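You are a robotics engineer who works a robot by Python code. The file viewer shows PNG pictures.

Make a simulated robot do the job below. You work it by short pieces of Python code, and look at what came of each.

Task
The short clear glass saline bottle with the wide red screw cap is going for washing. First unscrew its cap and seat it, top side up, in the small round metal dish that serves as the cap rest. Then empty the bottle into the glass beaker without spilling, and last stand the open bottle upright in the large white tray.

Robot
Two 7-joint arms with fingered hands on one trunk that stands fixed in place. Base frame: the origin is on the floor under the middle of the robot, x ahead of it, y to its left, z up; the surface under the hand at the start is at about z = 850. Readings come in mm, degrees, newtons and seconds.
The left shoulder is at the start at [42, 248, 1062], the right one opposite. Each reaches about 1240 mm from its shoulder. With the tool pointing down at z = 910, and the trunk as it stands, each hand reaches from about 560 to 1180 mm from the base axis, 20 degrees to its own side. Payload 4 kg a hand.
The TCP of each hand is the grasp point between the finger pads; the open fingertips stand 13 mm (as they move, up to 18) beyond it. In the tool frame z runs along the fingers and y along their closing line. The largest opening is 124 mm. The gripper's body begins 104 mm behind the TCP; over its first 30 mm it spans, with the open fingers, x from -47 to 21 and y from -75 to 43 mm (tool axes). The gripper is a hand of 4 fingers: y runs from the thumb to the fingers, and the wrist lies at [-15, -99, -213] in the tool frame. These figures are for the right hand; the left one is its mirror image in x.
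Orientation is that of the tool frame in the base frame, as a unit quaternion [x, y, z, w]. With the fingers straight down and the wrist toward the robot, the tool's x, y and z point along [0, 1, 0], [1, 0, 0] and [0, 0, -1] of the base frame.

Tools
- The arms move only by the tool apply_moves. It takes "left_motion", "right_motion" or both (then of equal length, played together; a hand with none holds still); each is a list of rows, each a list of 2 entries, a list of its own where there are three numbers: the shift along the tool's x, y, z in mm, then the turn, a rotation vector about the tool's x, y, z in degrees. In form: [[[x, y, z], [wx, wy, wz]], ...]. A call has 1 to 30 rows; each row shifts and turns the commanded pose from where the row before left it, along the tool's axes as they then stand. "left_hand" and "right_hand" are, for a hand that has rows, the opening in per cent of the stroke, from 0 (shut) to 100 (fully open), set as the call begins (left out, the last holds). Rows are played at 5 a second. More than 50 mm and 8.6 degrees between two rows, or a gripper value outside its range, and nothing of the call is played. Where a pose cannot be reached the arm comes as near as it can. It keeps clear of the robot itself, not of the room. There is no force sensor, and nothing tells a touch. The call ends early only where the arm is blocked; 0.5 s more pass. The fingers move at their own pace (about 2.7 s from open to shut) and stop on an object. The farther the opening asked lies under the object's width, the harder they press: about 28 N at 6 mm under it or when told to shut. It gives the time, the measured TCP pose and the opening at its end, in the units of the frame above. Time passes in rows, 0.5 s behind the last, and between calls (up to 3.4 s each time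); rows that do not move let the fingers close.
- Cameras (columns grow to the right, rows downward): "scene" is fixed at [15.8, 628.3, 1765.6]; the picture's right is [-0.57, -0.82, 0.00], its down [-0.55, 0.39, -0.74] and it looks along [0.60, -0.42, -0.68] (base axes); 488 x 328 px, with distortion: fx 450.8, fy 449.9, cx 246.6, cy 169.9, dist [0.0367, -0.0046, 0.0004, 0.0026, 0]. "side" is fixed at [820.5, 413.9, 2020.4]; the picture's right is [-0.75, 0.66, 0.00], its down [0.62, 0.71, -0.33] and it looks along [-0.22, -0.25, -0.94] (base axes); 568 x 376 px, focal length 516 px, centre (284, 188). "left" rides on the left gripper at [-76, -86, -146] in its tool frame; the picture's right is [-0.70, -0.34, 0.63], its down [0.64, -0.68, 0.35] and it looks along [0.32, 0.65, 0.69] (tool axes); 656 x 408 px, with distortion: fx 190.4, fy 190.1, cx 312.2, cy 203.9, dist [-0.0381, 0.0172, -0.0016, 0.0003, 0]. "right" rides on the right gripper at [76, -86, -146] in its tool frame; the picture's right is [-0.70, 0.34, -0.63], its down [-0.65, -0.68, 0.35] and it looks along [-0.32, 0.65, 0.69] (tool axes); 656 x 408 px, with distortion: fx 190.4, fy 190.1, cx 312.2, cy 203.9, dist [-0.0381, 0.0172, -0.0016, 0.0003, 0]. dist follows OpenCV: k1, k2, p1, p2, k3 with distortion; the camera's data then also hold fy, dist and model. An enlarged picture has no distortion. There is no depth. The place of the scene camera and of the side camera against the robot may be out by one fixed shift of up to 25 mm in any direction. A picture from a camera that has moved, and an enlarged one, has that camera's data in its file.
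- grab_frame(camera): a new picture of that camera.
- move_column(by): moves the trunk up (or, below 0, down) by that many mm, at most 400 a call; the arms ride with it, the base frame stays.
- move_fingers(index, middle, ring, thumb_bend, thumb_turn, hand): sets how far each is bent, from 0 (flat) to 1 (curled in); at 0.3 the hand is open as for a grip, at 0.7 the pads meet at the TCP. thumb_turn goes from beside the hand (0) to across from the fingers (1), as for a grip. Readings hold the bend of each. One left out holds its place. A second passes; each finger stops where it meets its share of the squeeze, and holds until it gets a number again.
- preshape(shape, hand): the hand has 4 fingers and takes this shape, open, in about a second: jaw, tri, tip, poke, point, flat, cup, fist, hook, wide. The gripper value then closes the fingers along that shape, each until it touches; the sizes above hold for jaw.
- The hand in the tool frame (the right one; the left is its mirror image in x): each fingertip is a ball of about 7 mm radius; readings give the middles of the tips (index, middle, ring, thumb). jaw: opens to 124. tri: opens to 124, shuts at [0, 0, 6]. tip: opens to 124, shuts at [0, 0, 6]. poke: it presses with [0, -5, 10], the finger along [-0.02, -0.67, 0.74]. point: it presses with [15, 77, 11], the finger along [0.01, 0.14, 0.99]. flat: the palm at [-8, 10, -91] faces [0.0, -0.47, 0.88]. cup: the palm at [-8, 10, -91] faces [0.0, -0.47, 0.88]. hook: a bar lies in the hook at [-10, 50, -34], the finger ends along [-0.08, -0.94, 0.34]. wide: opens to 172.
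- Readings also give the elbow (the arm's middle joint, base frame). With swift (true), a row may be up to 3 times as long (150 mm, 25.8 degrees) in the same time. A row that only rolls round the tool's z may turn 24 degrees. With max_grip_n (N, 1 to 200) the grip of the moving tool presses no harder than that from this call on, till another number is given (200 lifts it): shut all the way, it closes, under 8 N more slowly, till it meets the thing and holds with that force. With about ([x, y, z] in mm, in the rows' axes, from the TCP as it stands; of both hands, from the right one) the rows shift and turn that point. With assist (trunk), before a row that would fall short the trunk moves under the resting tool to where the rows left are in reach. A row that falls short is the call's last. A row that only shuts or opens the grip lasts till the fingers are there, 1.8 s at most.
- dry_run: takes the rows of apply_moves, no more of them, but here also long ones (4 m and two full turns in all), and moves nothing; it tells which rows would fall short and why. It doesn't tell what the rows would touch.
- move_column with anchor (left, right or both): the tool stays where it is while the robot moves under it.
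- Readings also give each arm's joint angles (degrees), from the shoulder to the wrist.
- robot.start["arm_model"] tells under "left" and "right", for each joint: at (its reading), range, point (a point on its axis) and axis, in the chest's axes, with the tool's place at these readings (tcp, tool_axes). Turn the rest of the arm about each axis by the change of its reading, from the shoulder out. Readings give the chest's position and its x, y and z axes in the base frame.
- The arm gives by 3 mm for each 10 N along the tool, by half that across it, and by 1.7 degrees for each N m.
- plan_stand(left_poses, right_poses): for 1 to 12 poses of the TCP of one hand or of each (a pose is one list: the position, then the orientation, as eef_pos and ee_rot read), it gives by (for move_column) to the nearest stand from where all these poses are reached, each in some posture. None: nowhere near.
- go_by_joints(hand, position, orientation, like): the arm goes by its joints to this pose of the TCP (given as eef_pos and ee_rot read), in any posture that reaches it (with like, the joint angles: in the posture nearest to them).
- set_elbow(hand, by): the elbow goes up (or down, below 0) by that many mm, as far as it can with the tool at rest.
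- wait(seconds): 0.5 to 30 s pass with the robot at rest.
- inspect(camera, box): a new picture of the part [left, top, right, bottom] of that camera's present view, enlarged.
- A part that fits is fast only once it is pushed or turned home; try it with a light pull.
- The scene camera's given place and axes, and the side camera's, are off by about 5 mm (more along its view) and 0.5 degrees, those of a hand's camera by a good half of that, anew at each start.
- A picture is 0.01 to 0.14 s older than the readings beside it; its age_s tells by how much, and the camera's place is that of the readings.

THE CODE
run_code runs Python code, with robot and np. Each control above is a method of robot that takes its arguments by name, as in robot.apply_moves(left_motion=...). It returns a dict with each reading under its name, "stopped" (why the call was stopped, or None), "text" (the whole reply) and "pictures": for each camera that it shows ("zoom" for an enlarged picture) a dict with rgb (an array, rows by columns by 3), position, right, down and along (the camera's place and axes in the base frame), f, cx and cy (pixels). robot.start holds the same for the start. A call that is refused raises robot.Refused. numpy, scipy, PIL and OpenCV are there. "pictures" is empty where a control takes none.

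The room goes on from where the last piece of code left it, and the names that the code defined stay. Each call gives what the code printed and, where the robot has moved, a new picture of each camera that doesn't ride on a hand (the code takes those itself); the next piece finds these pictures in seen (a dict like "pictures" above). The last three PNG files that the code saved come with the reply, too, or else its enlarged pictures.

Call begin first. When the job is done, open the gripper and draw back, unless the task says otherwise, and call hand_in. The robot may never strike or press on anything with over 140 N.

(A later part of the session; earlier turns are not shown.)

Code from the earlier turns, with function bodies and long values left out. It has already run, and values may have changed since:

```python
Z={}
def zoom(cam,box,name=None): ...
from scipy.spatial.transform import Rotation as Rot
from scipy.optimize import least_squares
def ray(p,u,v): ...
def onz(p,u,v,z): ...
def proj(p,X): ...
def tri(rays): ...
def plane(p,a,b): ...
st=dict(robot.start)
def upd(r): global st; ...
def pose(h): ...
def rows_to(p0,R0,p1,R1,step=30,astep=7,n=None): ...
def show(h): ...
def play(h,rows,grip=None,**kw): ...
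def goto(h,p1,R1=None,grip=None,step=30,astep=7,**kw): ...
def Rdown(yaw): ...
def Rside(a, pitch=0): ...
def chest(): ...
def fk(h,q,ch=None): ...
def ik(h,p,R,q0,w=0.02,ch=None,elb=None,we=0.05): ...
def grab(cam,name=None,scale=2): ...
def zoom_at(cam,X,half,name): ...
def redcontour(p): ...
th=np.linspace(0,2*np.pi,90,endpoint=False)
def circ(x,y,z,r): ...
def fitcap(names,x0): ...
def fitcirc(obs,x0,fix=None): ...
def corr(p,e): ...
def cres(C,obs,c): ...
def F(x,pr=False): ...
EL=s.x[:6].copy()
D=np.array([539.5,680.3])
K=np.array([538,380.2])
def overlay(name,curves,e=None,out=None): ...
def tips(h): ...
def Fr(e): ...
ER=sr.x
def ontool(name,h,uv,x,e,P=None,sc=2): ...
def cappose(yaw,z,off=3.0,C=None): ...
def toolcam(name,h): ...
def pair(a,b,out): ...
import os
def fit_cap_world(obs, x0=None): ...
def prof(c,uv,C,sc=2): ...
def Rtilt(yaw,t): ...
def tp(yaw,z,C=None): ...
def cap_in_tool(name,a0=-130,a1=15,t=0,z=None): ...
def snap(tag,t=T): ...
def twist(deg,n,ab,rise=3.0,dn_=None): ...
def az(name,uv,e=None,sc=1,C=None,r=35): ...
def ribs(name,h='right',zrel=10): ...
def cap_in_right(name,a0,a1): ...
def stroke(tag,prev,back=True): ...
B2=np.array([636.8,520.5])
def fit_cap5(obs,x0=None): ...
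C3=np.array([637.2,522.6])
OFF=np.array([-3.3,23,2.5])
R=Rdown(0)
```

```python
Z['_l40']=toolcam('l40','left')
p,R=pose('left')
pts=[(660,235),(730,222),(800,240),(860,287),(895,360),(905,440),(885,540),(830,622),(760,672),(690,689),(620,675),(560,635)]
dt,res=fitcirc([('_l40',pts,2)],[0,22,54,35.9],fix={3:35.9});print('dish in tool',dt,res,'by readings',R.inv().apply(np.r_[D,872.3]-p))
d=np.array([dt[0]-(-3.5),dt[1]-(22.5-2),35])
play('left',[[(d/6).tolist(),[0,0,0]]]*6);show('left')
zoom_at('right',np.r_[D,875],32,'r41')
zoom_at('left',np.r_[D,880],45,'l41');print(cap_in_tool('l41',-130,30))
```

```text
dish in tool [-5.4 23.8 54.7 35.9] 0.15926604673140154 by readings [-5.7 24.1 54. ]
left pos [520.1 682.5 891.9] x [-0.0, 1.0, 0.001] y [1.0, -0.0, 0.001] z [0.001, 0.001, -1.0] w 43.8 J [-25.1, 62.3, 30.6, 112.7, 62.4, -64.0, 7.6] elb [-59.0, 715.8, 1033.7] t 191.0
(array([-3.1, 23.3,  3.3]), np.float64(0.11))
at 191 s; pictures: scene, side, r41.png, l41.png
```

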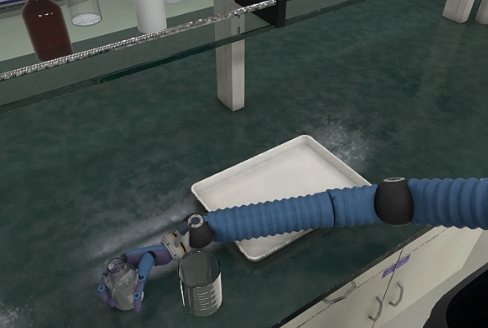

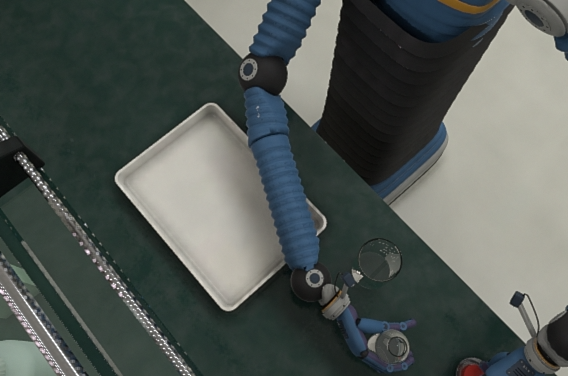

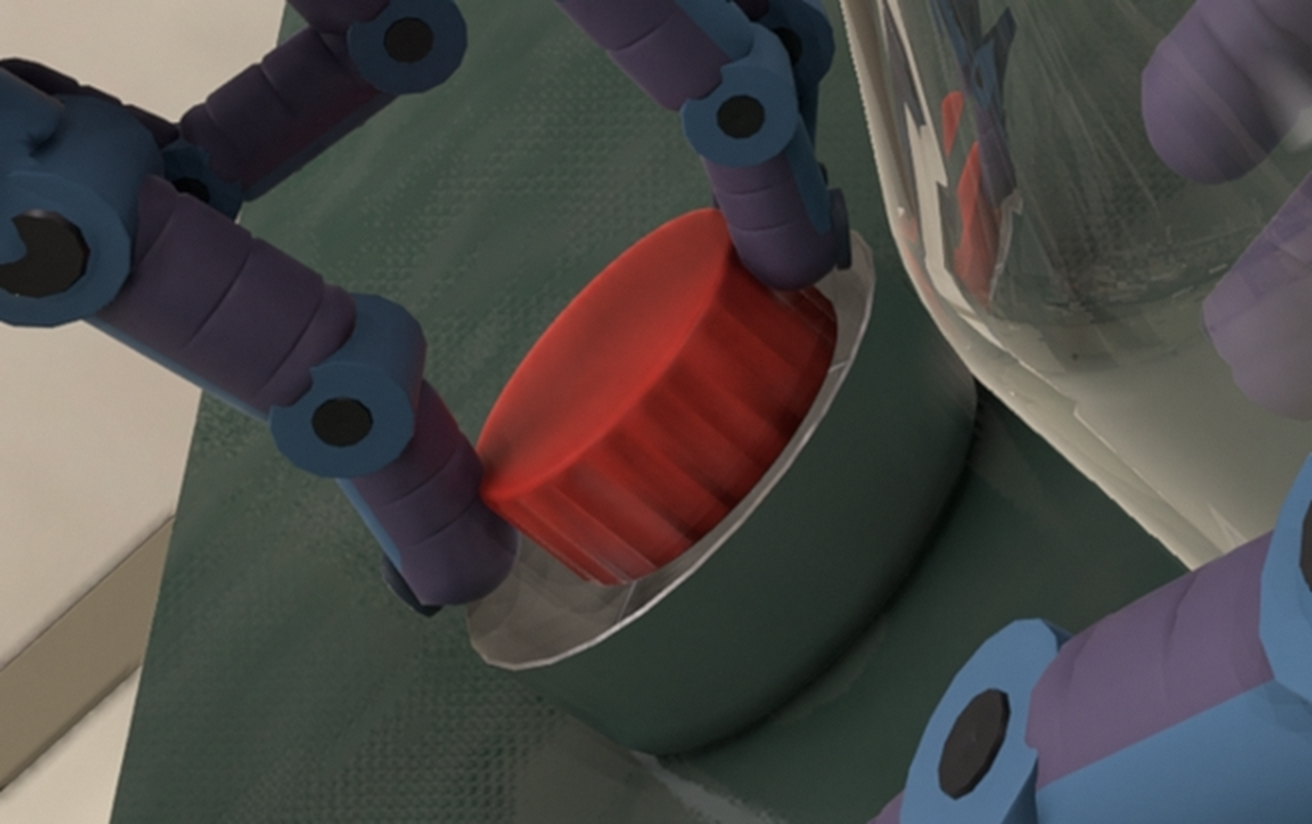

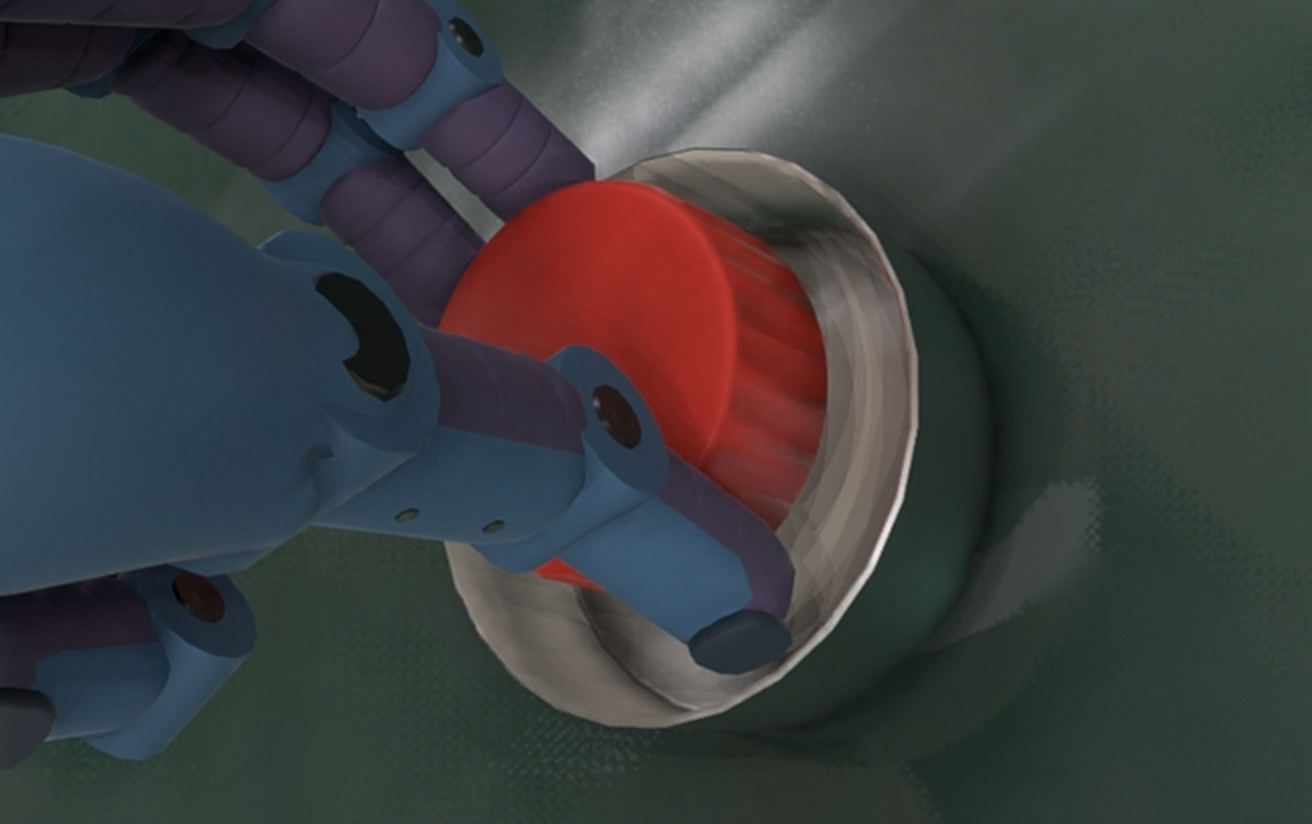

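```python
play('left',[[[0,0,1.5],[0,0,0]]]*5);show('left')
zoom_at('right',np.r_[D,875],32,'r42')
zoom_at('left',np.r_[D,880],45,'l42');print(cap_in_tool('l42',-130,30))
```

```text
left pos [520.2 682.2 885.5] x [-0.0, 1.0, 0.003] y [1.0, -0.0, 0.008] z [0.008, 0.003, -1.0] w 43.1 J [-25.1, 61.8, 30.3, 112.6, 62.0, -63.3, 7.4] elb [-58.2, 713.9, 1034.3] t 192.5
(array([-3.4, 23.7,  2.5]), np.float64(0.1))
at 193 s; pictures: scene, side, r42.png, l42.png
```

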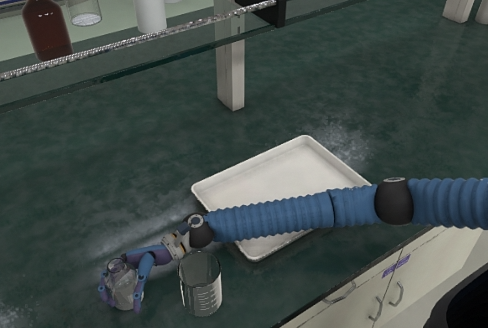

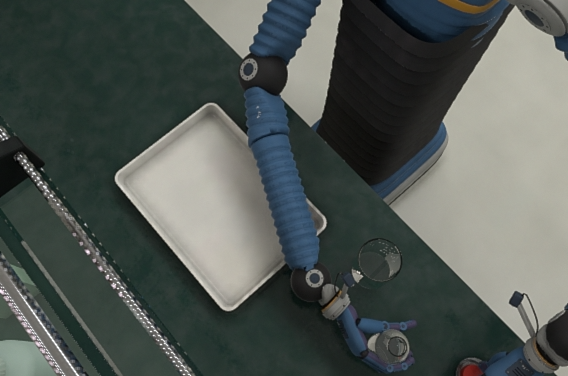

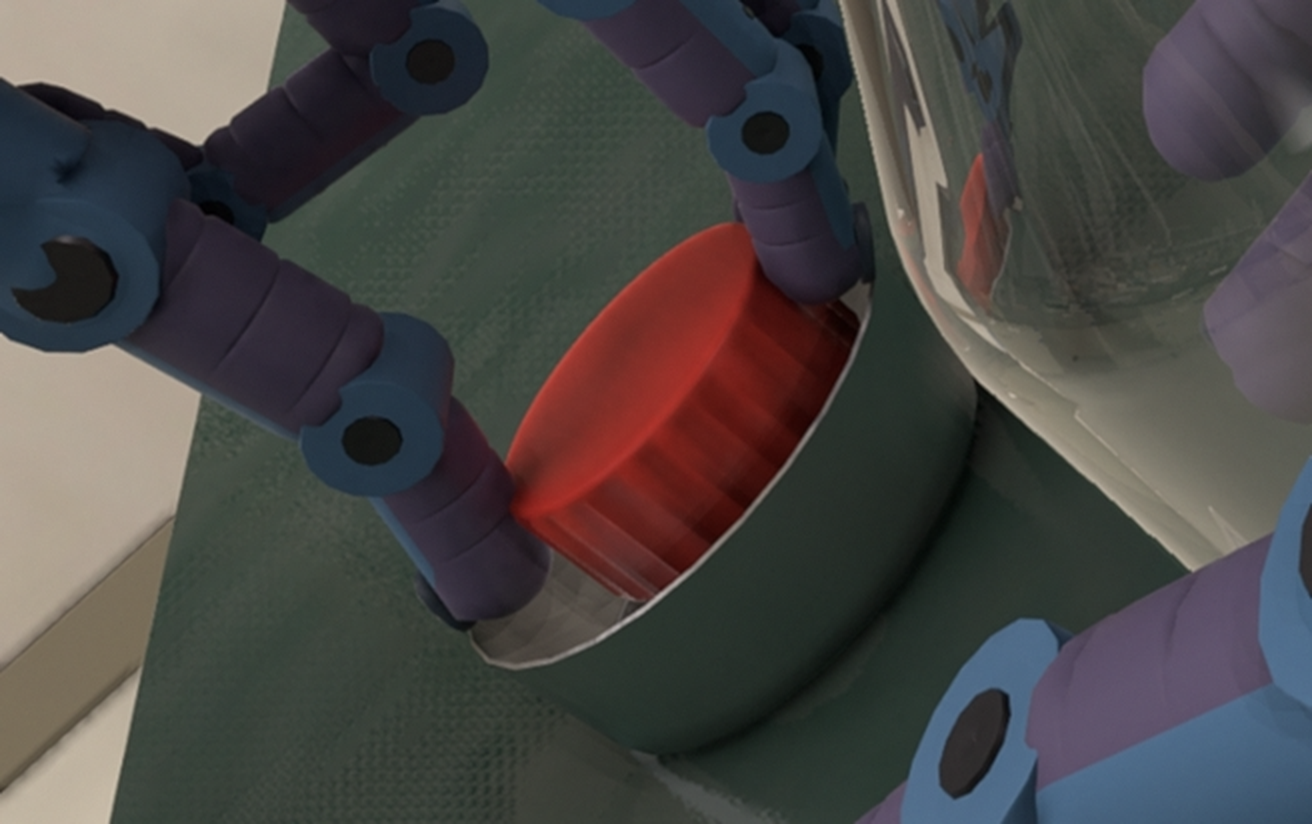

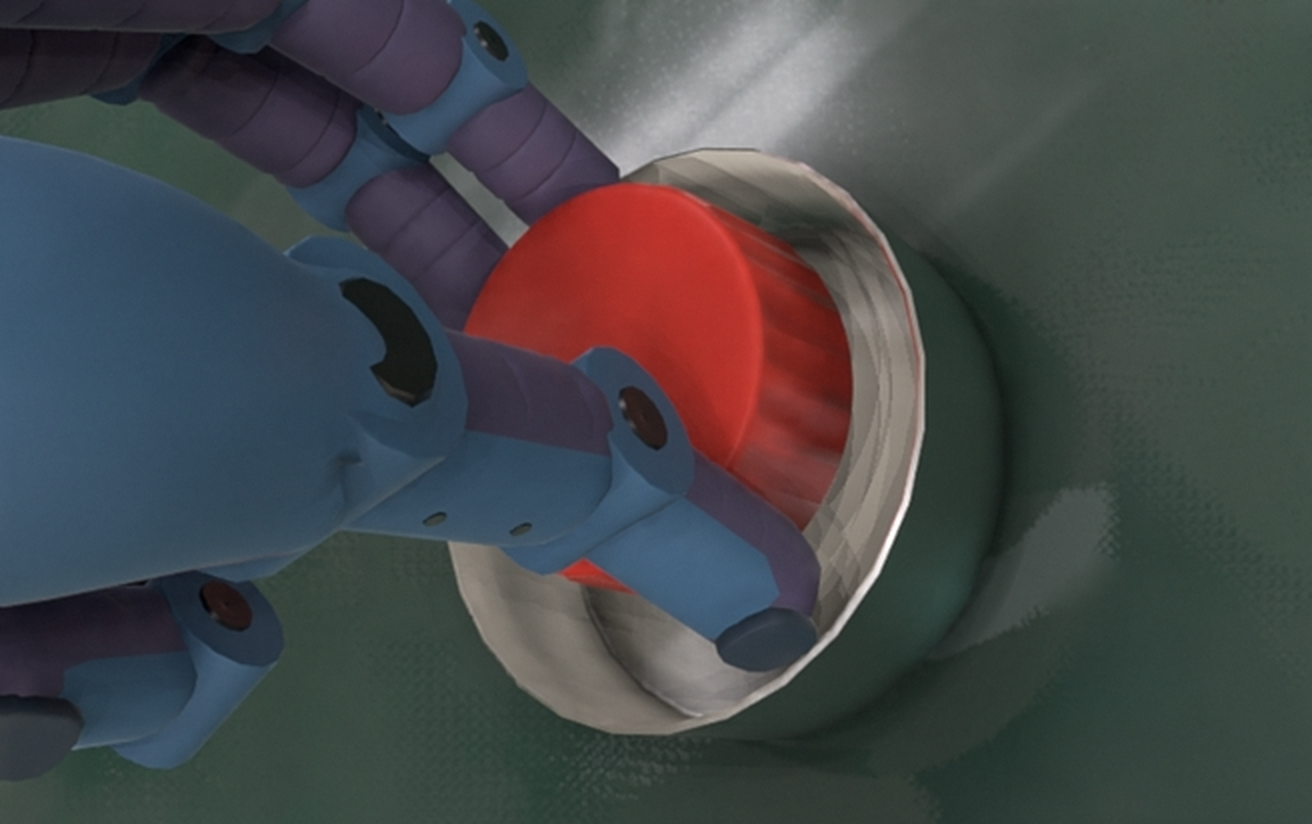

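```python
play('left',[[[0,0,-0.8],[0,0,0]]])
upd(robot.move_fingers(hand='left',thumb_bend=0.69,index=0.395,middle=0.395));print(st['left_fingertips'],st['left_bend'])
zoom_at('right',np.r_[D,875],32,'r43')
upd(robot.move_fingers(hand='left',thumb_bend=0.68,index=0.38,middle=0.38))
play('left',[[[0,0,-3],[0,0,0]]]*4+[[[0,0,-15],[0,0,0]]]*4);show('left')
zoom_at('right',np.r_[D,875],32,'r44')
zoom_at('left',np.r_[D,870],45,'l44')
```

```text
[[-9.5, 55.6, 4.4], [8.6, 54.1, 5.1], [23.7, -11.3, -67.6], [-7.4, -3.6, 6.0]] [0.39, 0.39, 0.95, 0.71, 0.99]
left pos [519.8 684.2 959.1] x [0.003, 1.0, 0.003] y [1.0, -0.003, 0.003] z [0.003, 0.003, -1.0] w 52.7 J [-24.0, 64.5, 35.6, 114.2, 65.9, -69.7, 8.5] elb [-45.5, 727.9, 1054.5] t 198.2
at 198 s; pictures: scene, side, r43.png, r44.png, l44.png
```

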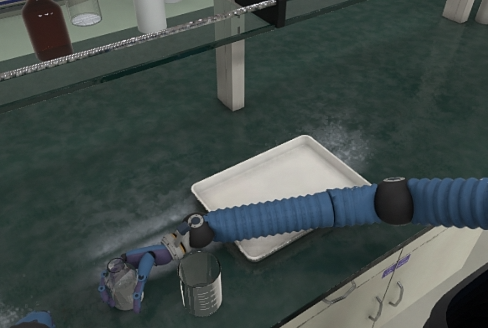

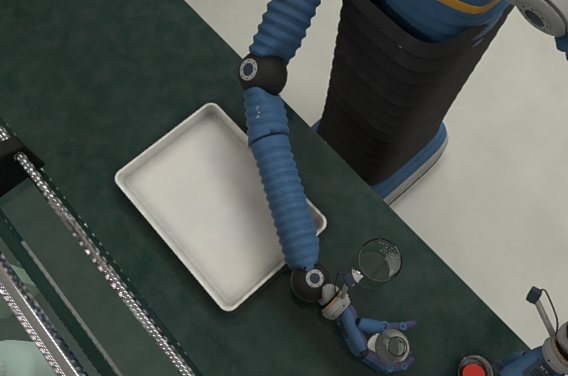

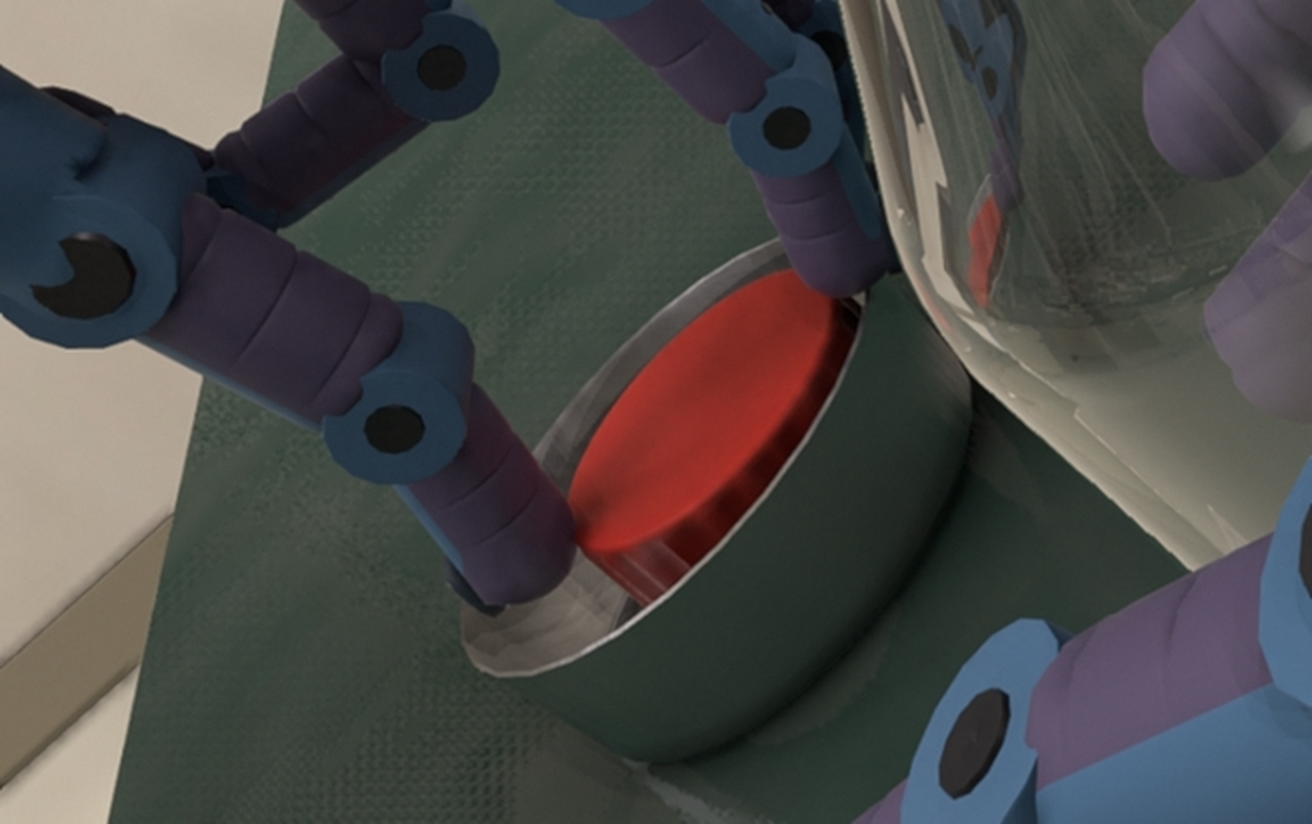

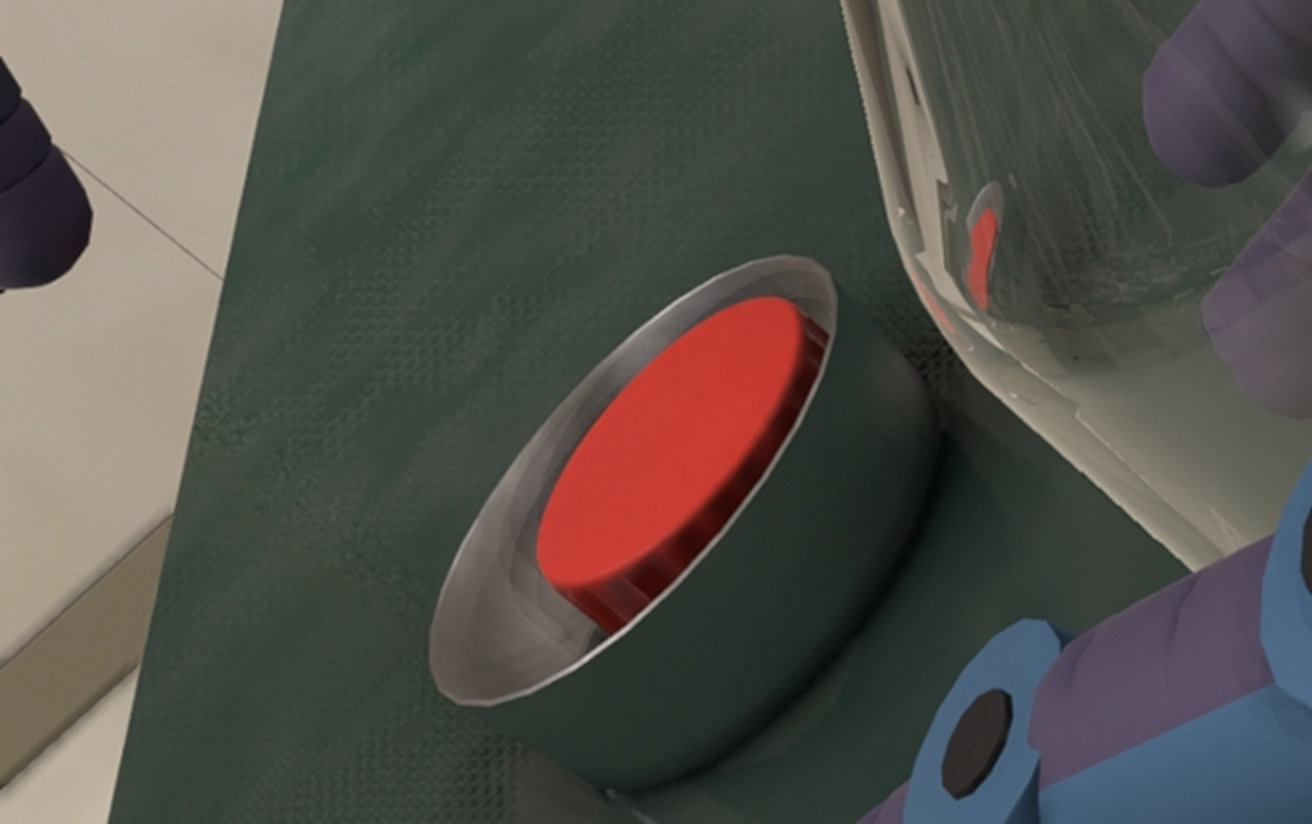

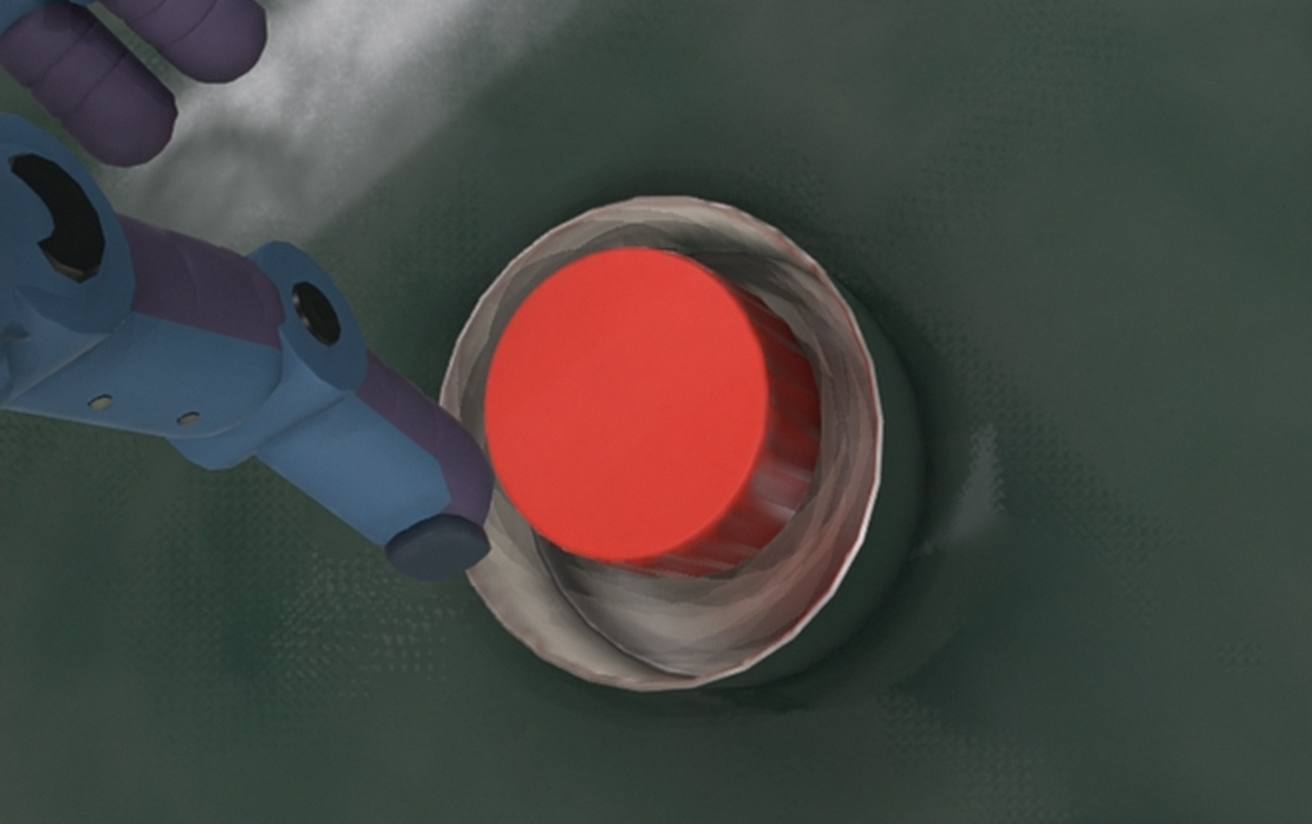

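```python
print(fit_cap5([(corr(Z['l44'],EL),'l44',-180,60)],x0=np.r_[D,872,0,0]))
goto('left',[560,690,1040],Rdown(0),max_grip_n=200)
upd(robot.preshape(shape='jaw',hand='left'))
goto('left',[640,680,1070],Rdown(-35))
zoom_at('left',np.r_[B2,925],55,'l45')
zoom_at('right',np.r_[B2,940],110,'r45')
grab('left','l45f')
```

```text
(array([540.3, 678.2, 870.6,   9.1,  -3.2]), np.float64(0.15))
left pos [ 557.3  689.7 1037. ] x [0.003, 1.0, 0.003] y [1.0, -0.003, -0.0] z [0.0, 0.003, -1.0] w 52.7 J [-18.6, 73.2, 33.8, 110.6, 71.9, -71.5, 11.1] elb [0.4, 753.2, 1114.7] t 199.6
left pos [ 640.7  678.7 1070. ] x [0.57, 0.822, -0.007] y [0.822, -0.57, 0.001] z [-0.003, -0.006, -1.0] w 116.0 J [-21.9, 100.1, 18.2, 93.3, 120.1, -53.1, -36.4] elb [82.7, 759.3, 1328.2] t 202.1
at 206 s; pictures: scene, side, l45.png, r45.png, l45f.png
```

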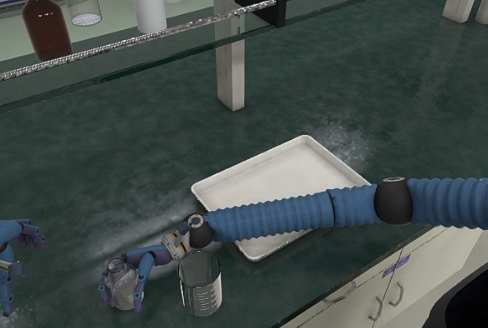

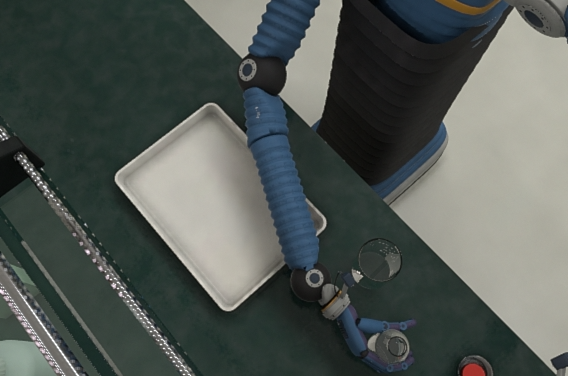

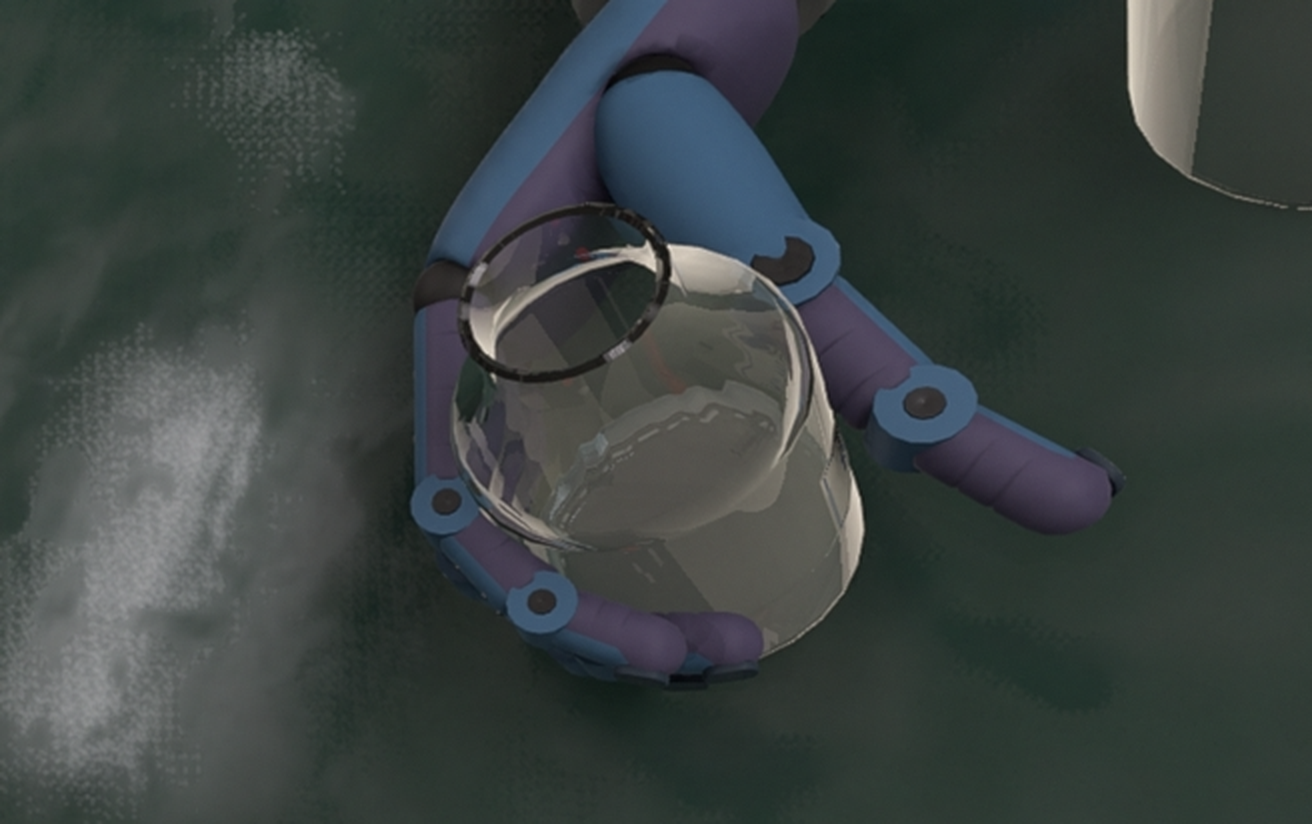

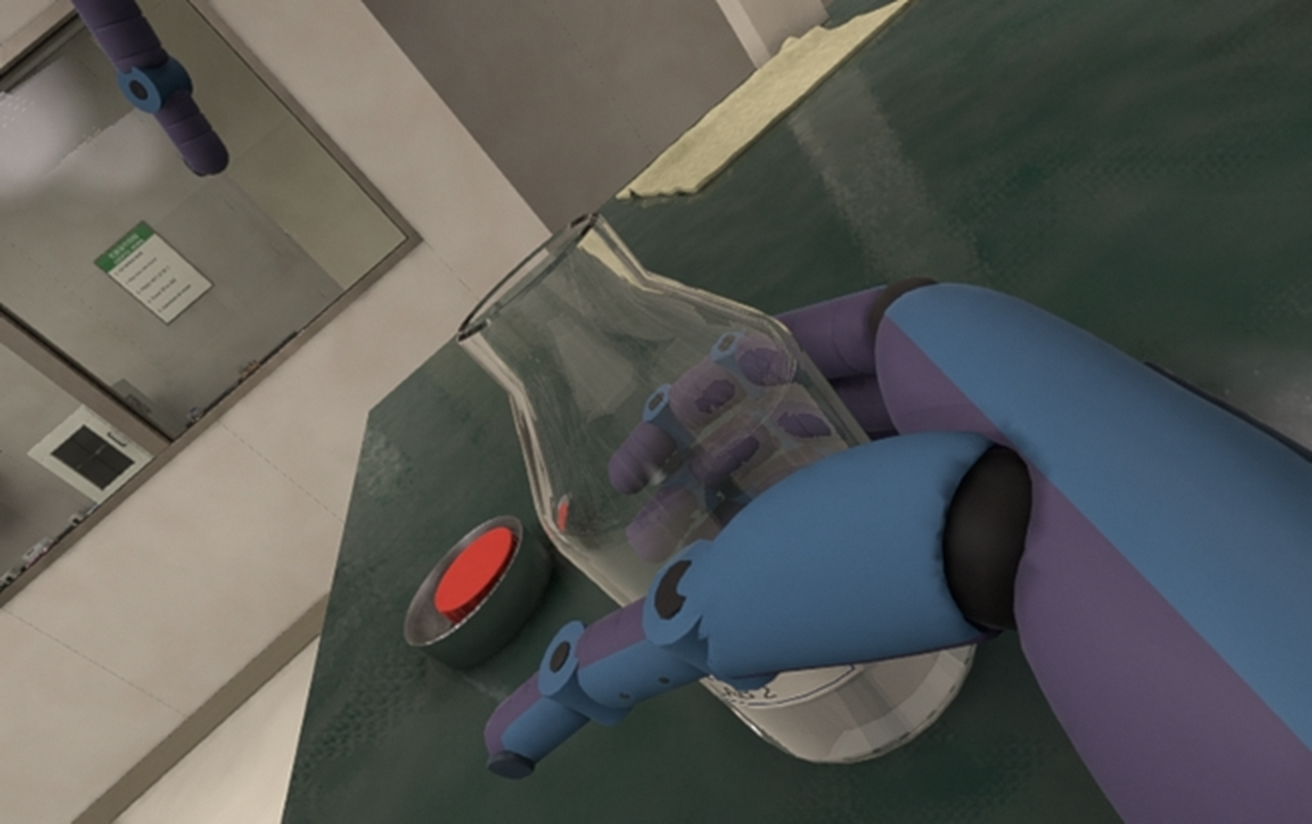

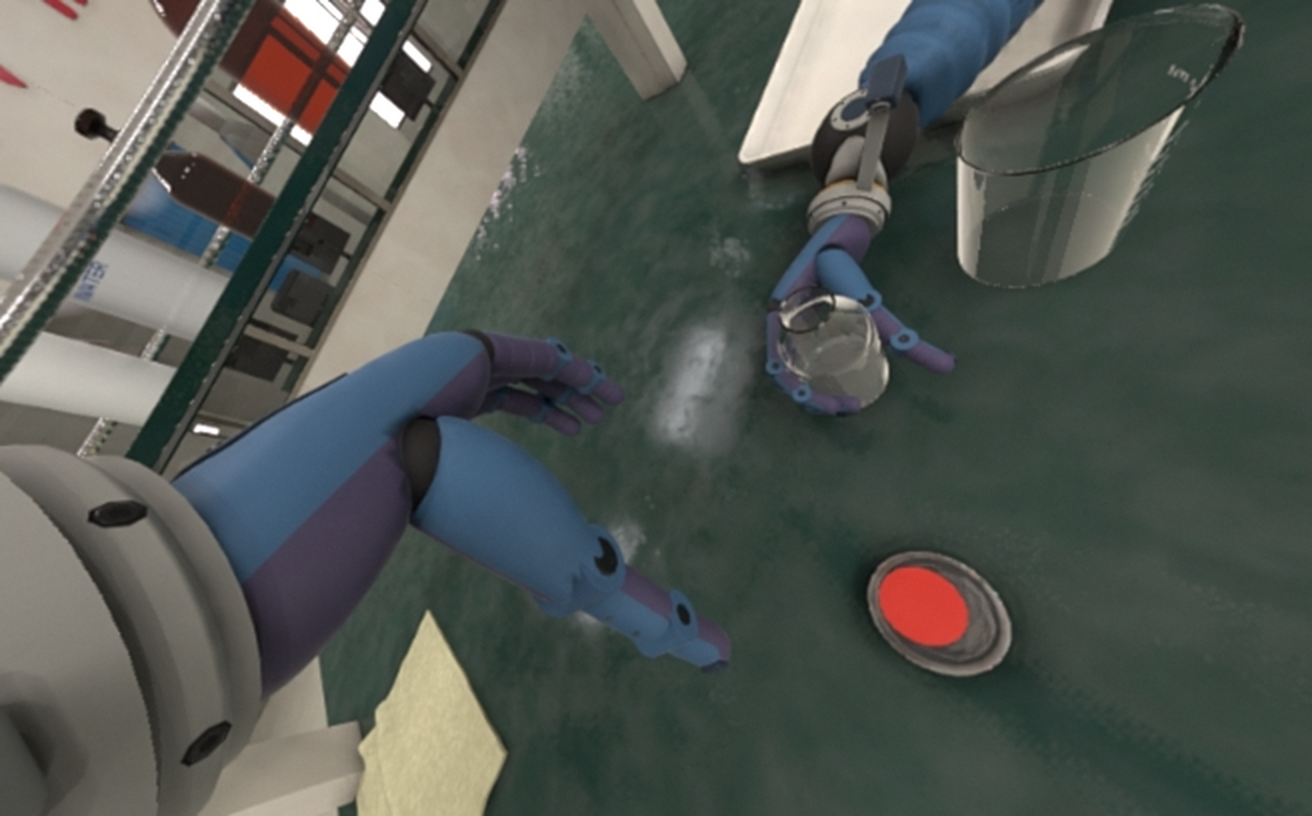

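```python
Cc={'l45':corr(Z['l45'],EL),'r45':corr(Z['r45'],ER),'r39':corr(Z['r39'],ER),'r44':corr(Z['r44'],ER)}
mouth_l=[('l45',[(458,318),(478,258),(530,220),(598,202),(650,222),(671,272),(655,320),(610,364),(540,382),(485,366)],2)]
base_l=[('l45',[(864,520),(852,582),(815,625),(765,655)],2)];base_r=[('r45',[(770,742),(830,763),(890,752),(945,708),(974,655)],2)]
def fm(x): return np.r_[cres(Cc,mouth_l,x),(x[2]-981.5)*0.3]
sm=least_squares(fm,[637,521,981,19]);print('mouth L',sm.x,np.abs(sm.fun).mean())
print('R prof',[prof(Cc['r39'],uv,sm.x[:2]) for uv in [(624,598),(697,680),(818,426),(885,505),(1065,570)]])
sb=least_squares(lambda x:cres(Cc,base_l+base_r,[x[0],x[1],852.5,34.8]),[637,520]);print('base',sb.x,np.abs(sb.fun).mean())
for nm,o in(('L',base_l),('R',base_r)):
    print(nm,least_squares(lambda x:cres(Cc,o,[x[0],x[1],852.5,34.8]),[637,520]).x)
print('cap in dish',fit_cap5([(Cc['r44'],'r44',100,330)],x0=np.r_[D,872,0,0]))
show('right')
```

```text
mouth L [634.  522.7 981.6  19.1] 0.32897912186454054
R prof [(np.float64(15.3), np.float64(982.1)), (np.float64(15.8), np.float64(966.0)), (np.float64(22.1), np.float64(983.2)), (np.float64(23.0), np.float64(968.2)), (np.float64(39.3), np.float64(944.1))]
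base [638.5 519.4] 1.0132893597878367
L [636.9 517.4]
R [640.4 519.4]
cap in dish (array([536.5, 695.6, 868.4,  -6.1,  -2.1]), np.float64(0.26))
right pos [600.5 539.3 906.4] x [-0.099, 0.114, 0.989] y [0.742, 0.67, -0.002] z [-0.662, 0.734, -0.151] w 66.5 J [57.7, -11.1, -77.7, 56.7, 135.4, -29.4, -0.6] elb [440.1, -112.2, 979.7] t 202.1
at 206 s; pictures: none, as the robot has not moved
```

```python
pG=np.array([599.7,538.9,906.6]);RGm=pose('right')[1]
Mw=np.array([636.0,521.8,982]);Bw=np.array([637.8,519.4,850.5])
Mt=RGm.inv().apply(Mw-pG);Bt=RGm.inv().apply(Bw-pG);print(Mt,Bt)
A=52
R0p=Rot.from_euler('z',A-42,degrees=True)*RGm
azd=np.radians(A+143);dv=np.array([np.cos(azd),np.sin(azd),0]);kv=np.cross([0,0,1],dv)
LIPt=Mt+R0p.inv().apply(dv)*18.5
KZ=968.6
TH=[0,20,40,55,65,80,90,110,138];SS=[128,103,66,36,23,18,16,12,5];HH=[75,70,59,47,39,28,23,17,14]
def pourpose(t):
    R=Rot.from_rotvec(kv*np.radians(t))*R0p
    lip=np.r_[K,KZ+np.interp(t,TH,HH)]-dv*np.interp(t,TH,SS)
    return lip-R.apply(LIPt),R
ut=(Mt-Bt)/np.linalg.norm(Mt-Bt);e1=np.cross(ut,[0,0,1]);e1/=np.linalg.norm(e1);e2=np.cross(ut,e1)
hs=np.arange(0,132,2.);rs=np.interp(hs,[0,84,90,100,110,115,132],[35,35,33.5,28,22,19,19.3])
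BP=np.vstack([Bt+h*ut+r*(np.outer(np.cos(th[::2]),e1)+np.outer(np.sin(th[::2]),e2)) for h,r in zip(hs,rs)])
def seg(a,b,r,n=8): return [np.r_[np.array(a)+(np.array(b)-np.array(a))*i/(n-1),r] for i in range(n)]
HP=np.array(seg([0,-47,7],[0,-33,-16],12)+seg([0,-33,-16],[0,-28,-58],13)+seg([0,-28,-58],[0,-27,-114],17)+seg([76,-86,-146],[20,-60,-160],22)+seg([-15,-60,-160],[-15,-99,-213],52)+seg([8,22,5],[-26,30,0],10)+seg([8,55,-43],[-26,55,-43],12))
def clear(p,R):
    def dist(P):
        rr=np.hypot(*(P[:,:2]-K).T)-45.7;return np.hypot(rr,np.maximum(P[:,2]-KZ,0))
    b=p+R.apply(BP);h=p+R.apply(HP[:,:3])
    return round(dist(b).min(),1),round((dist(h)-HP[:,3]).min(),1),round(min(b[:,2].min(),(h[:,2]-HP[:,3]).min()))
q=np.array(st['right_joint angles'])
for t in [0,10,20,30,40,50,55,60,65,70,80,90,100,120,138]:
    p,R=pourpose(t);q,e=ik('right',p,R,q,w=0.02);pts=fk('right',q)[2]
    print(t,p,clear(p,R),q,round(e,1),pts[3])
```

```text
[ 69.   15.3 -48. ] [-61.5  15.4 -31.1]
0 [640.8 428.7 968.2] (np.float64(66.7), np.float64(12.5), 911) [ 63.   -3.9 -74.8  58.3 139.4 -46.2  -0.2] 0.0 [ 472.9 -174.3 1016.3]
10 [641.6 428.9 964. ] (np.float64(65.6), np.float64(14.1), 909) [ 62.2  -3.7 -73.3  59.3 136.9 -45.1  -8.5] 0.0 [ 470.5 -176.  1011. ]
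20 [642.5 429.1 962.2] (np.float64(61.9), np.float64(17.1), 910) [ 61.4  -3.5 -71.7  60.8 134.3 -44.  -16.6] 0.0 [ 468.  -178.7 1005.5]
30 [637.3 427.7 959.7] (np.float64(51.3), np.float64(14.9), 911) [ 60.3  -2.6 -70.5  63.8 131.6 -42.1 -24.2] 0.0 [ 464.1 -186.9  996.3]
40 [631.4 426.1 959.4] (np.float64(40.2), np.float64(13.1), 917) [ 59.   -1.7 -69.3  67.1 128.7 -40.3 -31.7] 0.0 [ 459.6 -195.6  986.7]
50 [623.  423.9 958.7] (np.float64(26.5), np.float64(9.6), 914) [ 57.5  -0.6 -68.3  70.8 125.8 -38.5 -39. ] 0.0 [ 453.6 -205.4  975. ]
55 [618.2 422.6 959.1] (np.float64(19.8), np.float64(7.7), 912) [ 56.7  -0.1 -67.8  72.7 124.3 -37.6 -42.7] 0.0 [ 450.3 -210.4  969. ]
60 [616.5 422.2 959.9] (np.float64(16.0), np.float64(9.0), 911) [ 56.    0.2 -67.1  74.  123.  -37.1 -46.6] 0.0 [ 447.1 -212.9  963.8]
65 [614.4 421.6 961.1] (np.float64(12.3), np.float64(10.1), 911) [ 55.2   0.4 -66.5  75.4 121.7 -36.6 -50.5] 0.0 [ 443.6 -215.5  958.4]
70 [616.5 422.1 962.9] (np.float64(12.5), np.float64(15.6), 911) [ 54.6   0.3 -65.5  76.  120.7 -36.6 -54.9] 0.0 [ 440.7 -214.8  954. ]
80 [619.2 422.9 967.6] (np.float64(12.0), np.float64(25.5), 914) [ 53.2   0.2 -63.8  77.4 118.7 -36.7 -63.6] 0.0 [ 434.1 -214.1  944.8]
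90 [621.1 423.4 975.4] (np.float64(13.3), np.float64(30.9), 922) [ 52.    0.1 -62.1  79.  116.9 -36.9 -72.3] 0.0 [ 427.9 -213.3  936.4]
100 [620.7 423.3 985.8] (np.float64(16.2), np.float64(32.8), 933) [ 50.7  -0.  -60.6  80.8 115.1 -37.1 -80.8] 0.0 [ 421.5 -213.2  928.1]
120 [ 612.8  421.2 1008.2] (np.float64(24.1), np.float64(37.0), 948) [ 48.1   0.  -58.   85.2 111.8 -37.9 -98. ] 0.0 [ 407.  -214.5  910.2]
138 [ 597.9  417.2 1027.8] (np.float64(34.0), np.float64(44.0), 941) [  45.4    0.2  -56.3   89.4  109.2  -38.9 -113.7] 0.0 [ 391.3 -216.5  892.6]
at 206 s; pictures: none, as the robot has not moved
```

```python
SS=[138,112,75,43,26,18,16,12,5];HH=[78,74,63,51,42,30,25,18,15]
print([ (t,)+clear(*pourpose(t))[:2] for t in (0,20,40,50,55,60,65,70,80,90)])
p,R=pose('right')
goto('right',p+[0,0,12],R,step=3)
goto('right',p+[0,0,65],R,step=10)
r=upd(robot.set_elbow(hand='right',by=70));print(r['stopped']);show('right')
goto('right',*pourpose(0),step=10,astep=2)
print(st['right_fingertips'],st['right_bend'])
def bottle_curves():
    p,R=pose('right')
    ring=lambda h,r:p+R.apply(Bt+h*ut+r*(np.outer(np.cos(th),e1)+np.outer(np.sin(th),e2)))
    return [ring(131.5,19.1),ring(2,34.8),circ(*K,KZ,45.7)]
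zoom_at('right',pose('right')[0]+pose('right')[1].apply((Mt+Bt)/2+[15,0,0]),110,'r46');overlay('r46',bottle_curves(),ER)
zoom_at('left',[600,400,970],70,'l46');overlay('l46',bottle_curves(),EL)
```

```text
[(0, np.float64(76.8), np.float64(22.5)), (20, np.float64(71.7), np.float64(26.1)), (40, np.float64(50.1), np.float64(22.1)), (50, np.float64(35.2), np.float64(17.3)), (55, np.float64(27.8), np.float64(14.7)), (60, np.float64(22.1), np.float64(14.0)), (65, np.float64(16.6), np.float64(13.1)), (70, np.float64(15.8), np.float64(17.6)), (80, np.float64(13.6), np.float64(25.5)), (90, np.float64(15.1), np.float64(30.9))]
right pos [600.1 538.9 918.3] x [-0.095, 0.113, 0.989] y [0.744, 0.668, -0.005] z [-0.662, 0.735, -0.148] w 66.5 J [58.6, -10.6, -78.0, 58.0, 135.0, -28.8, 1.2] elb [445.0, -118.5, 989.0] t 208.8
right pos [601.7 540.3 971.6] x [-0.106, 0.115, 0.988] y [0.744, 0.669, 0.002] z [-0.66, 0.735, -0.157] w 66.5 J [62.8, -9.4, -79.3, 62.0, 134.0, -26.5, 7.1] elb [465.7, -125.6, 1016.9] t 210.6
None
right pos [601.5 540.3 971.3] x [-0.104, 0.114, 0.988] y [0.744, 0.669, 0.001] z [-0.661, 0.735, -0.154] w 66.5 J [69.7, -8.7, -90.0, 62.2, 158.9, -22.3, -7.4] elb [484.6, -133.9, 1064.5] t 211.9
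right pos [649.7 429.9 972.5] x [-0.113, 0.097, 0.989] y [0.616, 0.788, -0.007] z [-0.78, 0.608, -0.149] w 66.5 J [66.7, -3.1, -80.5, 58.5, 148.3, -44.1, -3.7] elb [488.8, -185.0, 1041.7] t 215.0
[[6.8, 35.9, 3.8], [-8.9, 23.1, 4.9], [-25.4, 30.6, 0.7], [0.1, -40.5, 7.6]] [0.52, 0.6, 0.55, 0.42, 1.0]
at 218 s; pictures: scene, side, r46.png, l46.png
```

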